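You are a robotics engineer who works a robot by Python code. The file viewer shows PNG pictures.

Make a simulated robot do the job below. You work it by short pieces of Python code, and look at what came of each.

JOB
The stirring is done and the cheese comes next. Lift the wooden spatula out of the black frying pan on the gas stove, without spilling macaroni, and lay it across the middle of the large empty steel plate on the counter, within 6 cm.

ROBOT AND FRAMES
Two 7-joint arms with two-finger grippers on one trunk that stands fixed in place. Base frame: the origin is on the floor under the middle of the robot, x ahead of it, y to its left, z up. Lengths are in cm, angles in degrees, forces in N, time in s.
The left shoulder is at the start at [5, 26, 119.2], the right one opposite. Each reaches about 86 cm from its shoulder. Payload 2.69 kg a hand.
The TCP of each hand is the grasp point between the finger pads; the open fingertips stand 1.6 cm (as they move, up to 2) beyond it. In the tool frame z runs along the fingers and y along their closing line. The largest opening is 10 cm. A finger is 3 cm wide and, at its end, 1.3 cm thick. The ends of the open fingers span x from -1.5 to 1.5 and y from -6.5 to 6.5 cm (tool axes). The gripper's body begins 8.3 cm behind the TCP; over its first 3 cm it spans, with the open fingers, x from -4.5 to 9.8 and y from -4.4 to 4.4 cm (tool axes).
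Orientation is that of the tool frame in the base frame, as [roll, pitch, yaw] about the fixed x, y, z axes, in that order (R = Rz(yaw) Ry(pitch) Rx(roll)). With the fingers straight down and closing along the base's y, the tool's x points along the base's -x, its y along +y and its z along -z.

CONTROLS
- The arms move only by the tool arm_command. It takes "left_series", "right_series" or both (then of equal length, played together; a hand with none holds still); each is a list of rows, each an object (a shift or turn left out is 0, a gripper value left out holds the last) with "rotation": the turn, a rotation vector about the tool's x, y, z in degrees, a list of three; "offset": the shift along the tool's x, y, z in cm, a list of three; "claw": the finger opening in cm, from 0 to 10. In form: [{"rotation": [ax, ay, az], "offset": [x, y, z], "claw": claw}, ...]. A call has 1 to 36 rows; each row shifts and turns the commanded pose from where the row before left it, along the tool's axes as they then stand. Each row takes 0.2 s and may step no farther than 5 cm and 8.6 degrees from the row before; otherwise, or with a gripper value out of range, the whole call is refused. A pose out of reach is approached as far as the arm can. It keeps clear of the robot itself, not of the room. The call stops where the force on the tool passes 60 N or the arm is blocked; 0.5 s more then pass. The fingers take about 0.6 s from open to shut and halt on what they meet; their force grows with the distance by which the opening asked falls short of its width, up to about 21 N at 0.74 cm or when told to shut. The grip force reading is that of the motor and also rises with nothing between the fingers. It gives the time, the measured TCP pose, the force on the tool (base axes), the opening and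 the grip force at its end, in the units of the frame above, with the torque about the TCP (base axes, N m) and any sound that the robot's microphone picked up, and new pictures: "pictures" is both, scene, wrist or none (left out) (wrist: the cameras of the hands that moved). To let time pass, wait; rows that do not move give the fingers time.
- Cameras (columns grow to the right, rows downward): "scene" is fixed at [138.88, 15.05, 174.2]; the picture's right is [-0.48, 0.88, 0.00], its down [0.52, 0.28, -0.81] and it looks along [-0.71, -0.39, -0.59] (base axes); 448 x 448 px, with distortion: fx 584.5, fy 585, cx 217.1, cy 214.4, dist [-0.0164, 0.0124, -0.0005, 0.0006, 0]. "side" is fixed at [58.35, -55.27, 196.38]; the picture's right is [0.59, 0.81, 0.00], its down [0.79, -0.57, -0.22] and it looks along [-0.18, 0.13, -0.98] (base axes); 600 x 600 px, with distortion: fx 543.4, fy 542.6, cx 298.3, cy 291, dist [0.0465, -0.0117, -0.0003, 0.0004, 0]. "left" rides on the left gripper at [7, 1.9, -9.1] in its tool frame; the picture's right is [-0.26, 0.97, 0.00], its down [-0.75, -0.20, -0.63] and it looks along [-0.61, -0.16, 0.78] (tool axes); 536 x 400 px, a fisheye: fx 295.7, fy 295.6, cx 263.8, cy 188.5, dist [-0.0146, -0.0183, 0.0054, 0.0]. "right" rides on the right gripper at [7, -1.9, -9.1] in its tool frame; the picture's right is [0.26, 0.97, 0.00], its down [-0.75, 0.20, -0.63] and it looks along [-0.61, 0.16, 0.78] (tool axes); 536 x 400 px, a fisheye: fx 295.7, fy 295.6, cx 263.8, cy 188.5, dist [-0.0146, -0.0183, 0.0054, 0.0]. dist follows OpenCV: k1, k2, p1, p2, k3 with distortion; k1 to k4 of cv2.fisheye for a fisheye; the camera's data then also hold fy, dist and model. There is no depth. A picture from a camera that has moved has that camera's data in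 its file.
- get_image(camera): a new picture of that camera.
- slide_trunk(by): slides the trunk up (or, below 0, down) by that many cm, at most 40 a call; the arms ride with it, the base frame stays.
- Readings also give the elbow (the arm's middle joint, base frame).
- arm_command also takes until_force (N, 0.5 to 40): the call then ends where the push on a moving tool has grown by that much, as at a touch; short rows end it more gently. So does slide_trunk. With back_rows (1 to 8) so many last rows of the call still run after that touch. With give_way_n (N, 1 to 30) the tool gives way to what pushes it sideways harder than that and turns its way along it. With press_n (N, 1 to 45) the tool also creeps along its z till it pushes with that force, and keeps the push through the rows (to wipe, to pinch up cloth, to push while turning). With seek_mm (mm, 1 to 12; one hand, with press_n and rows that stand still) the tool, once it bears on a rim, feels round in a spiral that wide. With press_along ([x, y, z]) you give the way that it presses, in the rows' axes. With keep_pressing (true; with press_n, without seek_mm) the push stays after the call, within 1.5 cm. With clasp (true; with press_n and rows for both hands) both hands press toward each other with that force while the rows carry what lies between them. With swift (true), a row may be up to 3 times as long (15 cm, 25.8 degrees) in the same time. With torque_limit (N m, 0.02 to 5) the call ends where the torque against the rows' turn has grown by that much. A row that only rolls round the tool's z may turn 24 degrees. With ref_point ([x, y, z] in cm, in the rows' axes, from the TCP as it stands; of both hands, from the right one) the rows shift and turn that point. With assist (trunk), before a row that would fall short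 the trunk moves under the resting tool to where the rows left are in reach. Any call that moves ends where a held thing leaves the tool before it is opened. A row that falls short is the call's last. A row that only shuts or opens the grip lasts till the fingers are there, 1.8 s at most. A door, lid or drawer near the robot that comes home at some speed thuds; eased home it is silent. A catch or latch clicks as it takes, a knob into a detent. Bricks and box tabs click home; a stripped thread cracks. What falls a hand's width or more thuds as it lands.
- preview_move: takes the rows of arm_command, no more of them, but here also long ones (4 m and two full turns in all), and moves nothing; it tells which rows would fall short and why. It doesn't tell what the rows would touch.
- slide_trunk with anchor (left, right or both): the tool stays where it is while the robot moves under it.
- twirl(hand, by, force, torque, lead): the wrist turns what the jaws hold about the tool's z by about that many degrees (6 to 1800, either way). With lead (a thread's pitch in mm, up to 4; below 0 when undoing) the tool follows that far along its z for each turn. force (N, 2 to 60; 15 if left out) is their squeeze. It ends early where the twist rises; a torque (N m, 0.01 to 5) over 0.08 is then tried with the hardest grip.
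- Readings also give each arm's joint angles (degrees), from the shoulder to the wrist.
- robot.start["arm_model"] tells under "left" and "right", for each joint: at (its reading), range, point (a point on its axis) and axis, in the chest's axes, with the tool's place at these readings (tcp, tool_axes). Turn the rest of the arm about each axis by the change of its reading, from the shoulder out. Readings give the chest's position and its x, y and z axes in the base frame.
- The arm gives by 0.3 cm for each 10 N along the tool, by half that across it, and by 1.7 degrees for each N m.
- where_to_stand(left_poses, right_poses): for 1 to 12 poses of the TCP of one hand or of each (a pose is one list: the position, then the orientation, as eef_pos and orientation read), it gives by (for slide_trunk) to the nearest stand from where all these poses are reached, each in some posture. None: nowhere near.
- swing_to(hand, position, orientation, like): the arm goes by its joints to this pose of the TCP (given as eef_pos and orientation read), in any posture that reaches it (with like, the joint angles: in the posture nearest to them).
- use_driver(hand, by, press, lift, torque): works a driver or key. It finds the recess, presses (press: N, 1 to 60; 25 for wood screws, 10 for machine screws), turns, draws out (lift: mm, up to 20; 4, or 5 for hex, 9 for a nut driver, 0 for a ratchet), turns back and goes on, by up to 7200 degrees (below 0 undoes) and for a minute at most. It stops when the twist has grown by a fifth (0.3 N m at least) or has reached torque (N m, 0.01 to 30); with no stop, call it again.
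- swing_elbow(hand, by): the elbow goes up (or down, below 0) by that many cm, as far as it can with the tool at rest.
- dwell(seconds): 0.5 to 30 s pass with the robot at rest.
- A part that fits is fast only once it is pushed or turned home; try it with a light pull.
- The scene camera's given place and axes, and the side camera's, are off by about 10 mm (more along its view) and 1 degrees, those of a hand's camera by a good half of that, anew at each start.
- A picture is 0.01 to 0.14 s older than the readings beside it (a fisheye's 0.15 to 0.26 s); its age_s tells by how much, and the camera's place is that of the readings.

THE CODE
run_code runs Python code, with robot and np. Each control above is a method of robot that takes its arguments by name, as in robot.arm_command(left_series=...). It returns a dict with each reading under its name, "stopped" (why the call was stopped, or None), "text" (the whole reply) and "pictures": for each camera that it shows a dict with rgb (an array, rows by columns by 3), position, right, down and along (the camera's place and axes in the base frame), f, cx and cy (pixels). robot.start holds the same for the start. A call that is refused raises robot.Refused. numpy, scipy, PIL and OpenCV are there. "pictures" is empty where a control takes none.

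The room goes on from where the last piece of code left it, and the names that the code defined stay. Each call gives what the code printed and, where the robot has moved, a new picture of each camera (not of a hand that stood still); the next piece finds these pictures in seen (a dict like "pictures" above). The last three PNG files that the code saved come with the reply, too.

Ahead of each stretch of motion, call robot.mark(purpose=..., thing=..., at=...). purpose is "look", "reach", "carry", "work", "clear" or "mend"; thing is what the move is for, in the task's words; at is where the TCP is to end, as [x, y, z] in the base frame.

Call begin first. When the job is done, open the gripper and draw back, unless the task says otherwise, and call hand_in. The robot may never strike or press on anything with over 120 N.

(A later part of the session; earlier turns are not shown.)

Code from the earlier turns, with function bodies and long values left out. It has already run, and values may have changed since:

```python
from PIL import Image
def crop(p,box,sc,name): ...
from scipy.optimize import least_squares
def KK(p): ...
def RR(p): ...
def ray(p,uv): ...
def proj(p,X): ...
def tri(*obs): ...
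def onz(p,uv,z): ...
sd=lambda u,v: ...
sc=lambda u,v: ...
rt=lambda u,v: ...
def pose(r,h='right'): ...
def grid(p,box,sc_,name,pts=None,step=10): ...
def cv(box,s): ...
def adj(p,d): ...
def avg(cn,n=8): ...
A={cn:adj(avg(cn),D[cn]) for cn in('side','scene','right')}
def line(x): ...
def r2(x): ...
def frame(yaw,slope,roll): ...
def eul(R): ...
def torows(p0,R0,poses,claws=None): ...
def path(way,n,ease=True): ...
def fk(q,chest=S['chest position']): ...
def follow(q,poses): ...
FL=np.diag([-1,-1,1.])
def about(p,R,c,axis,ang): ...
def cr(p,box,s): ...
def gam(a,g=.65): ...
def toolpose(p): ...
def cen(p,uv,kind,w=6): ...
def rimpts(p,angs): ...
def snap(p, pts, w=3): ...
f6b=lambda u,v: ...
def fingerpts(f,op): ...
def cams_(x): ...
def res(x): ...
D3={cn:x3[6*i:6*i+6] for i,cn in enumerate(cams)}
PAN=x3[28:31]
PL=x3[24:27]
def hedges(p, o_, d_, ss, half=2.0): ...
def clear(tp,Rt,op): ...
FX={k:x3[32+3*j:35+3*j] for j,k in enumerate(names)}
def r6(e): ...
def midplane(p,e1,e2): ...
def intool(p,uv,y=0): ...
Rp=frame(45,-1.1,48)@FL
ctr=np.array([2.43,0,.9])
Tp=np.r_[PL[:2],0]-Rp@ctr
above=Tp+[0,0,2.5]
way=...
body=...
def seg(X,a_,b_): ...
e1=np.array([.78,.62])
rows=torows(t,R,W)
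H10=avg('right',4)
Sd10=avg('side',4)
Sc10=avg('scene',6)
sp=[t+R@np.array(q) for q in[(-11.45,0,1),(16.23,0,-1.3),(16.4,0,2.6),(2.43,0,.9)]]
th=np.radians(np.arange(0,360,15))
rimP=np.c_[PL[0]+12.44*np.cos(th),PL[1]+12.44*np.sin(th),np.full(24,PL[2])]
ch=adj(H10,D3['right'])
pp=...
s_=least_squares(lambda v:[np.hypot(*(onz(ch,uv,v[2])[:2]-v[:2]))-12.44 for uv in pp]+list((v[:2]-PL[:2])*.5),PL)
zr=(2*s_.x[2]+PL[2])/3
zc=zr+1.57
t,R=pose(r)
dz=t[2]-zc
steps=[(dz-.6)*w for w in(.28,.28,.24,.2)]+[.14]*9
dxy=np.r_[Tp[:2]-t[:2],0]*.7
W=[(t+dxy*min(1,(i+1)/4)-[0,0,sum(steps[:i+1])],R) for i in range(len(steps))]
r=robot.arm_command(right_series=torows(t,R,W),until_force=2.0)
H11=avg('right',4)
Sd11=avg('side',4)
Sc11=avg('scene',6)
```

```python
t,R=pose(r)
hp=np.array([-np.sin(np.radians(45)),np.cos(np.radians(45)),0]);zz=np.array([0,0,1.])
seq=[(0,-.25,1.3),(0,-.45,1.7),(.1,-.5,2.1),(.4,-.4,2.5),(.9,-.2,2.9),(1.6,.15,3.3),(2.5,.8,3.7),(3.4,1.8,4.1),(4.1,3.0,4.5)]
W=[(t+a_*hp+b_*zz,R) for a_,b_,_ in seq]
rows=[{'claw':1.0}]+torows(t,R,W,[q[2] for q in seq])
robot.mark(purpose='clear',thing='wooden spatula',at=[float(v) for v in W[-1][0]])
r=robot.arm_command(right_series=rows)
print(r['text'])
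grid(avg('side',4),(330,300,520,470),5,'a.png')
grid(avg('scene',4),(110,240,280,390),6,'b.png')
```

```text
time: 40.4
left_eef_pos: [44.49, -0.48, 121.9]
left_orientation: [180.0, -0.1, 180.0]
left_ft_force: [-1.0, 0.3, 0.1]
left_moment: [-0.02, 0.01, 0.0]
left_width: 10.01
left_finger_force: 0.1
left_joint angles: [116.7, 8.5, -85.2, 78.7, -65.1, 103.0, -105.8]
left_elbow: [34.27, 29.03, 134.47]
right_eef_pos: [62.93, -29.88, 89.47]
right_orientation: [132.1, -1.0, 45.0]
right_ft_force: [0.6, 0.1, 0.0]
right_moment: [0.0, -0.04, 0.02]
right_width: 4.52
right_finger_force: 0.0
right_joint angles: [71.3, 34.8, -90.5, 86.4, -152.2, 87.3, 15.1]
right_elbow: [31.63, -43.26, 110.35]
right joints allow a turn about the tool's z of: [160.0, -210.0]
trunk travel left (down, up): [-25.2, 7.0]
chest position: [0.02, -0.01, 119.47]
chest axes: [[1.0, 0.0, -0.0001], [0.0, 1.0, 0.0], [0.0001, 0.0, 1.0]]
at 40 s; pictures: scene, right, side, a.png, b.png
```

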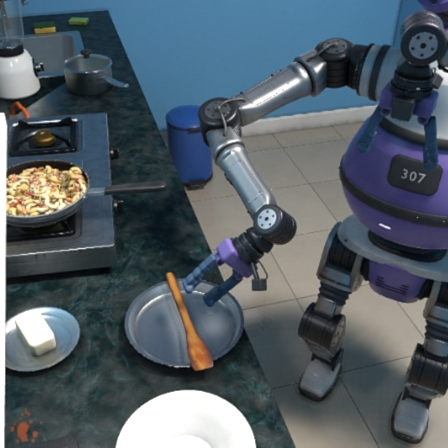

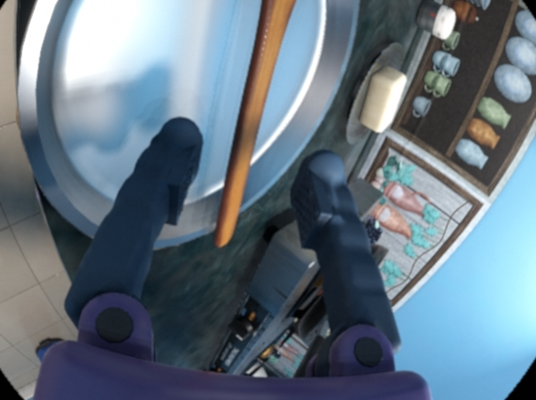

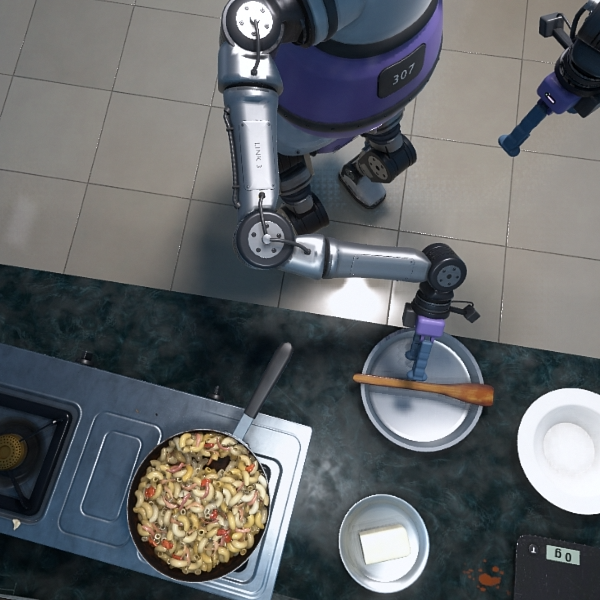

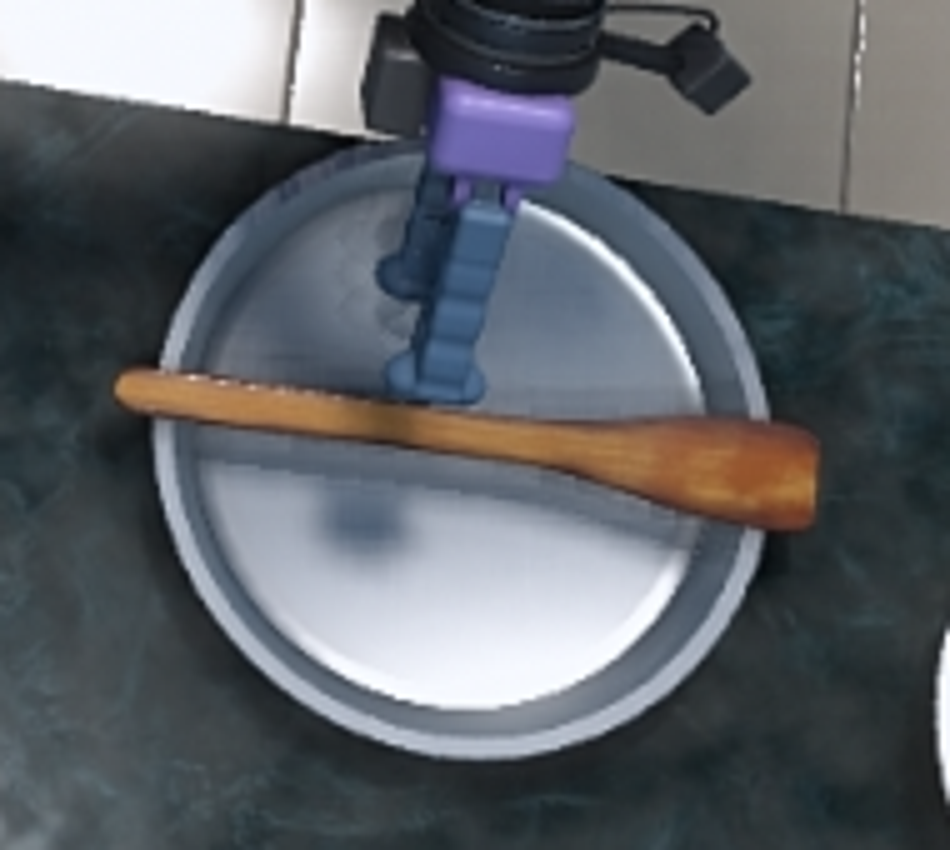

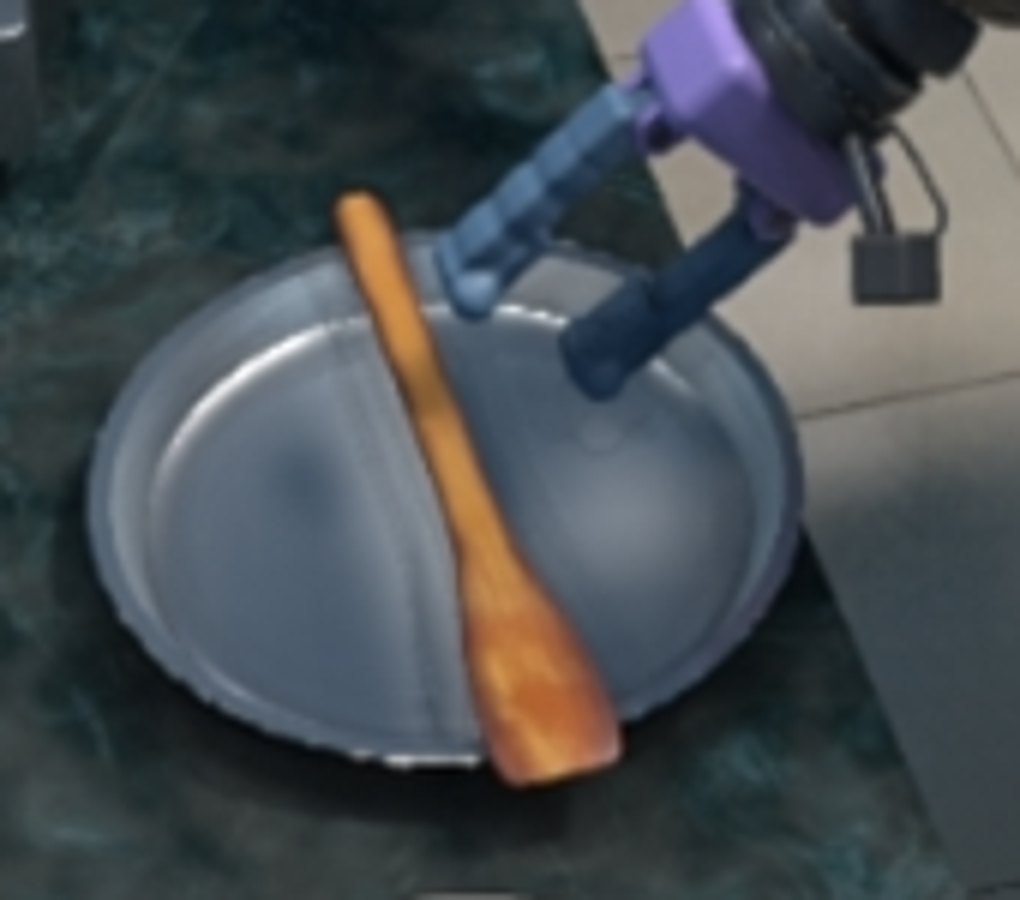

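```python
t,R=pose(r)
end=np.array([56,-30,106.]);Re=frame(45,0,30)@FL
W=path([(t,R),(end,Re)],7)
rows=torows(t,R,W,[5,6,7.5,9,10,10,10])
print(robot.preview_move(right_series=rows)['text'])
robot.mark(purpose='clear',thing='wooden spatula',at=[float(v) for v in end])
r=robot.arm_command(right_series=rows)
print(r['text'])
SdE=avg('side',8);ScE=avg('scene',8)
a5=cv((330,300),5);b6=cv((110,240),6)
cs=adj(SdE,D3['side']);cc=adj(ScE,D3['scene'])
e1_=tri((cs,a5(114,388)),(cc,b6(355,195)))[0];e2_=tri((cs,a5(817,478)),(cc,b6(572,776)))[0]
print(e1_,e2_,'offset from plate centre',np.linalg.norm(((e1_+e2_)/2-PL)[:2]))
Image.fromarray(np.vstack([cr(p,(0,260,600,600),2) for p in(A['side'],SdE)])).save('a.png')
Image.fromarray(np.hstack([cr(p,(0,90,270,448),2) for p in(A['scene'],ScE)])).save('b.png')
df=np.abs(A['side']['rgb'].astype(int)-SdE['rgb']).max(2)
Image.fromarray(np.clip(df[260:]*4,0,255).astype(np.uint8)).resize((1200,680)).save('c.png')
```

```text
every row is in reach
time: 42.3
left_eef_pos: [44.49, -0.47, 121.9]
left_orientation: [180.0, -0.1, 180.0]
left_ft_force: [-0.4, 0.3, 0.6]
left_moment: [0.06, -0.01, -0.01]
left_width: 10.01
left_finger_force: 0.0
left_joint angles: [116.7, 8.5, -85.2, 78.7, -65.1, 103.0, -105.8]
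left_elbow: [34.27, 29.03, 134.47]
right_eef_pos: [55.75, -29.85, 105.92]
right_orientation: [149.7, 0.0, 45.1]
right_ft_force: [-0.4, 0.1, 0.1]
right_moment: [-0.01, -0.01, 0.0]
right_width: 10.0
right_finger_force: 0.1
right_joint angles: [84.2, 44.8, -75.3, 102.5, -122.6, 105.7, 4.6]
right_elbow: [29.73, -47.71, 117.38]
right joints allow a turn about the tool's z of: [170.0, -180.0]
trunk travel left (down, up): [-25.2, 7.0]
chest position: [0.02, 0.0, 119.47]
chest axes: [[1.0, 0.0, -0.0001], [0.0, 1.0, -0.0001], [0.0001, 0.0001, 1.0]]
[ 58.11 -41.61  85.3 ] [ 77.28 -21.1   84.95] offset from plate centre 0.24590399450554218
at 42 s; pictures: scene, right, side, a.png, b.png, c.png
```

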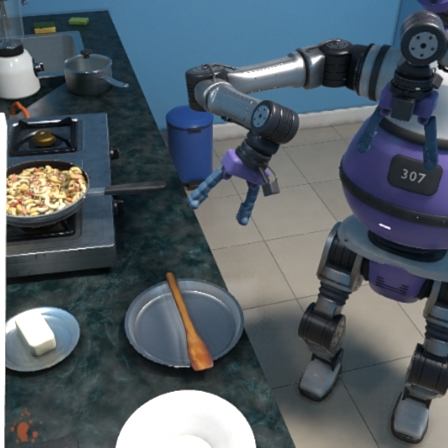

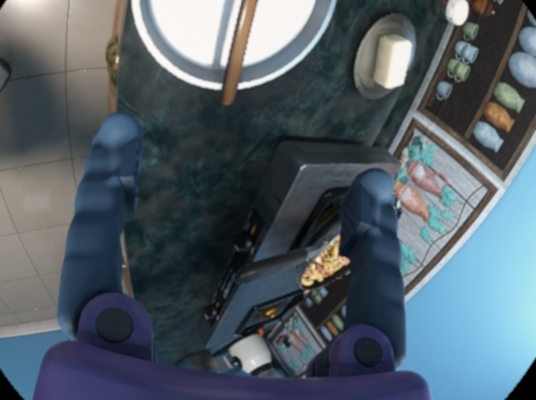

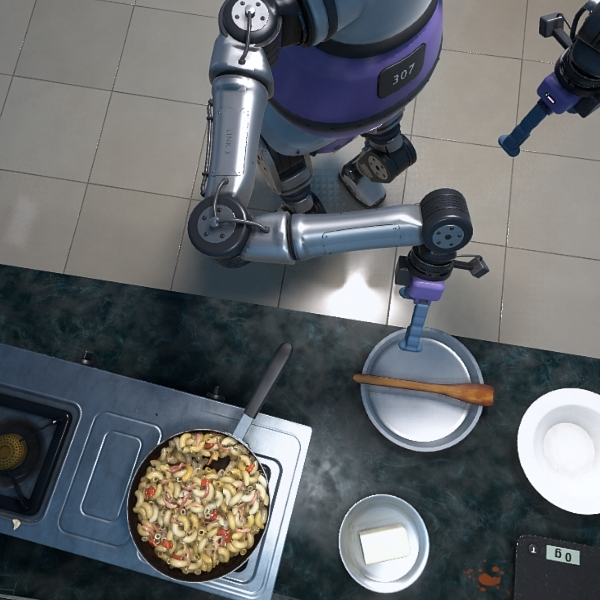

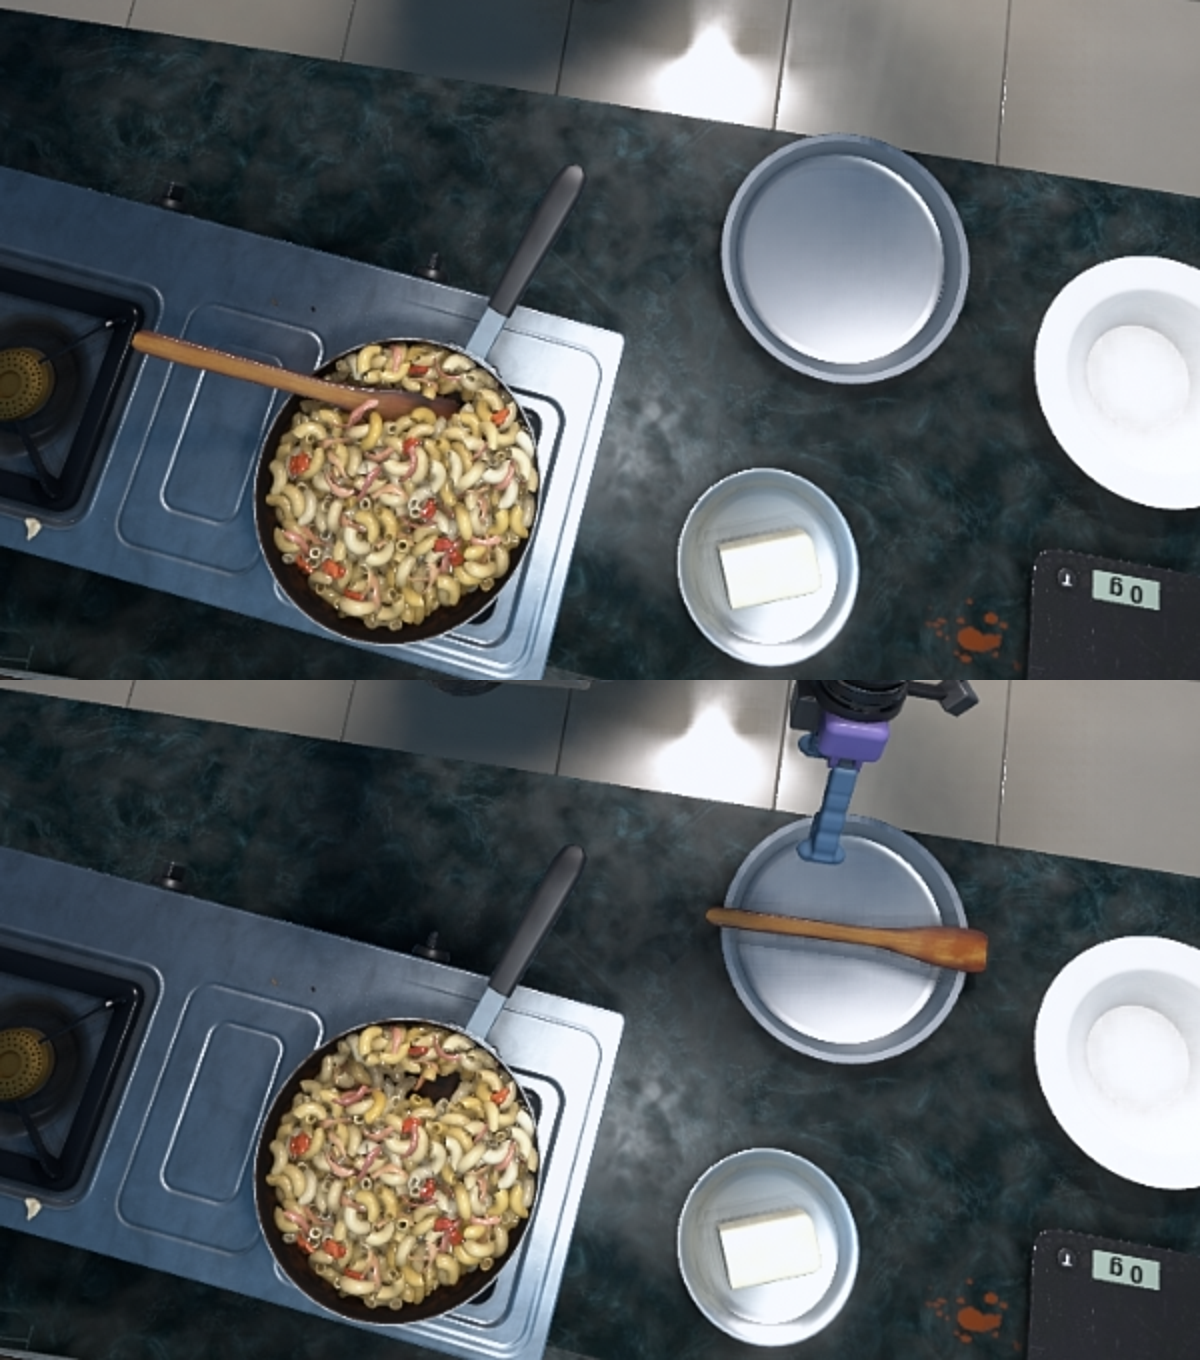

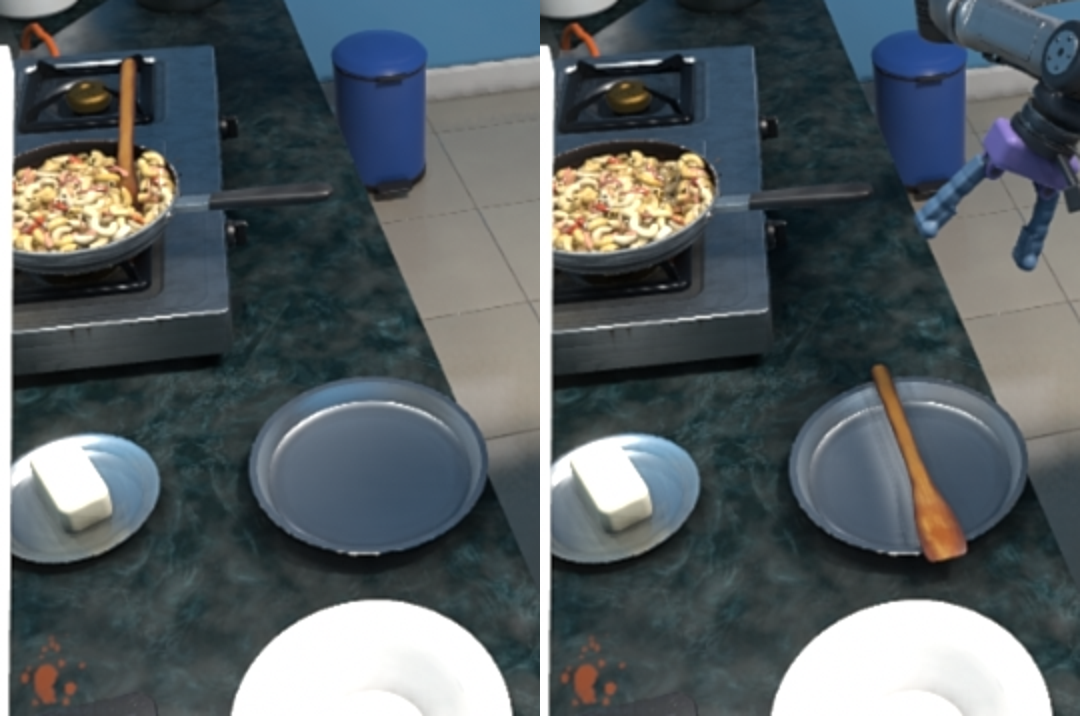

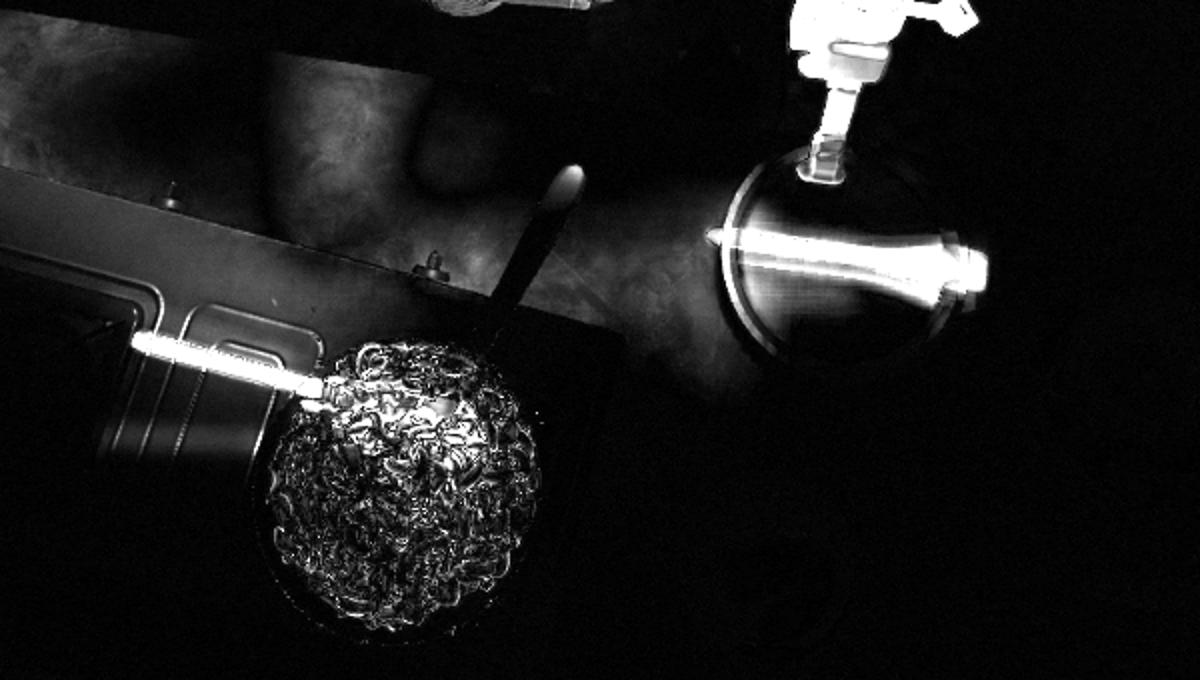

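Request:
hand_in()

```text
Handed in.
```

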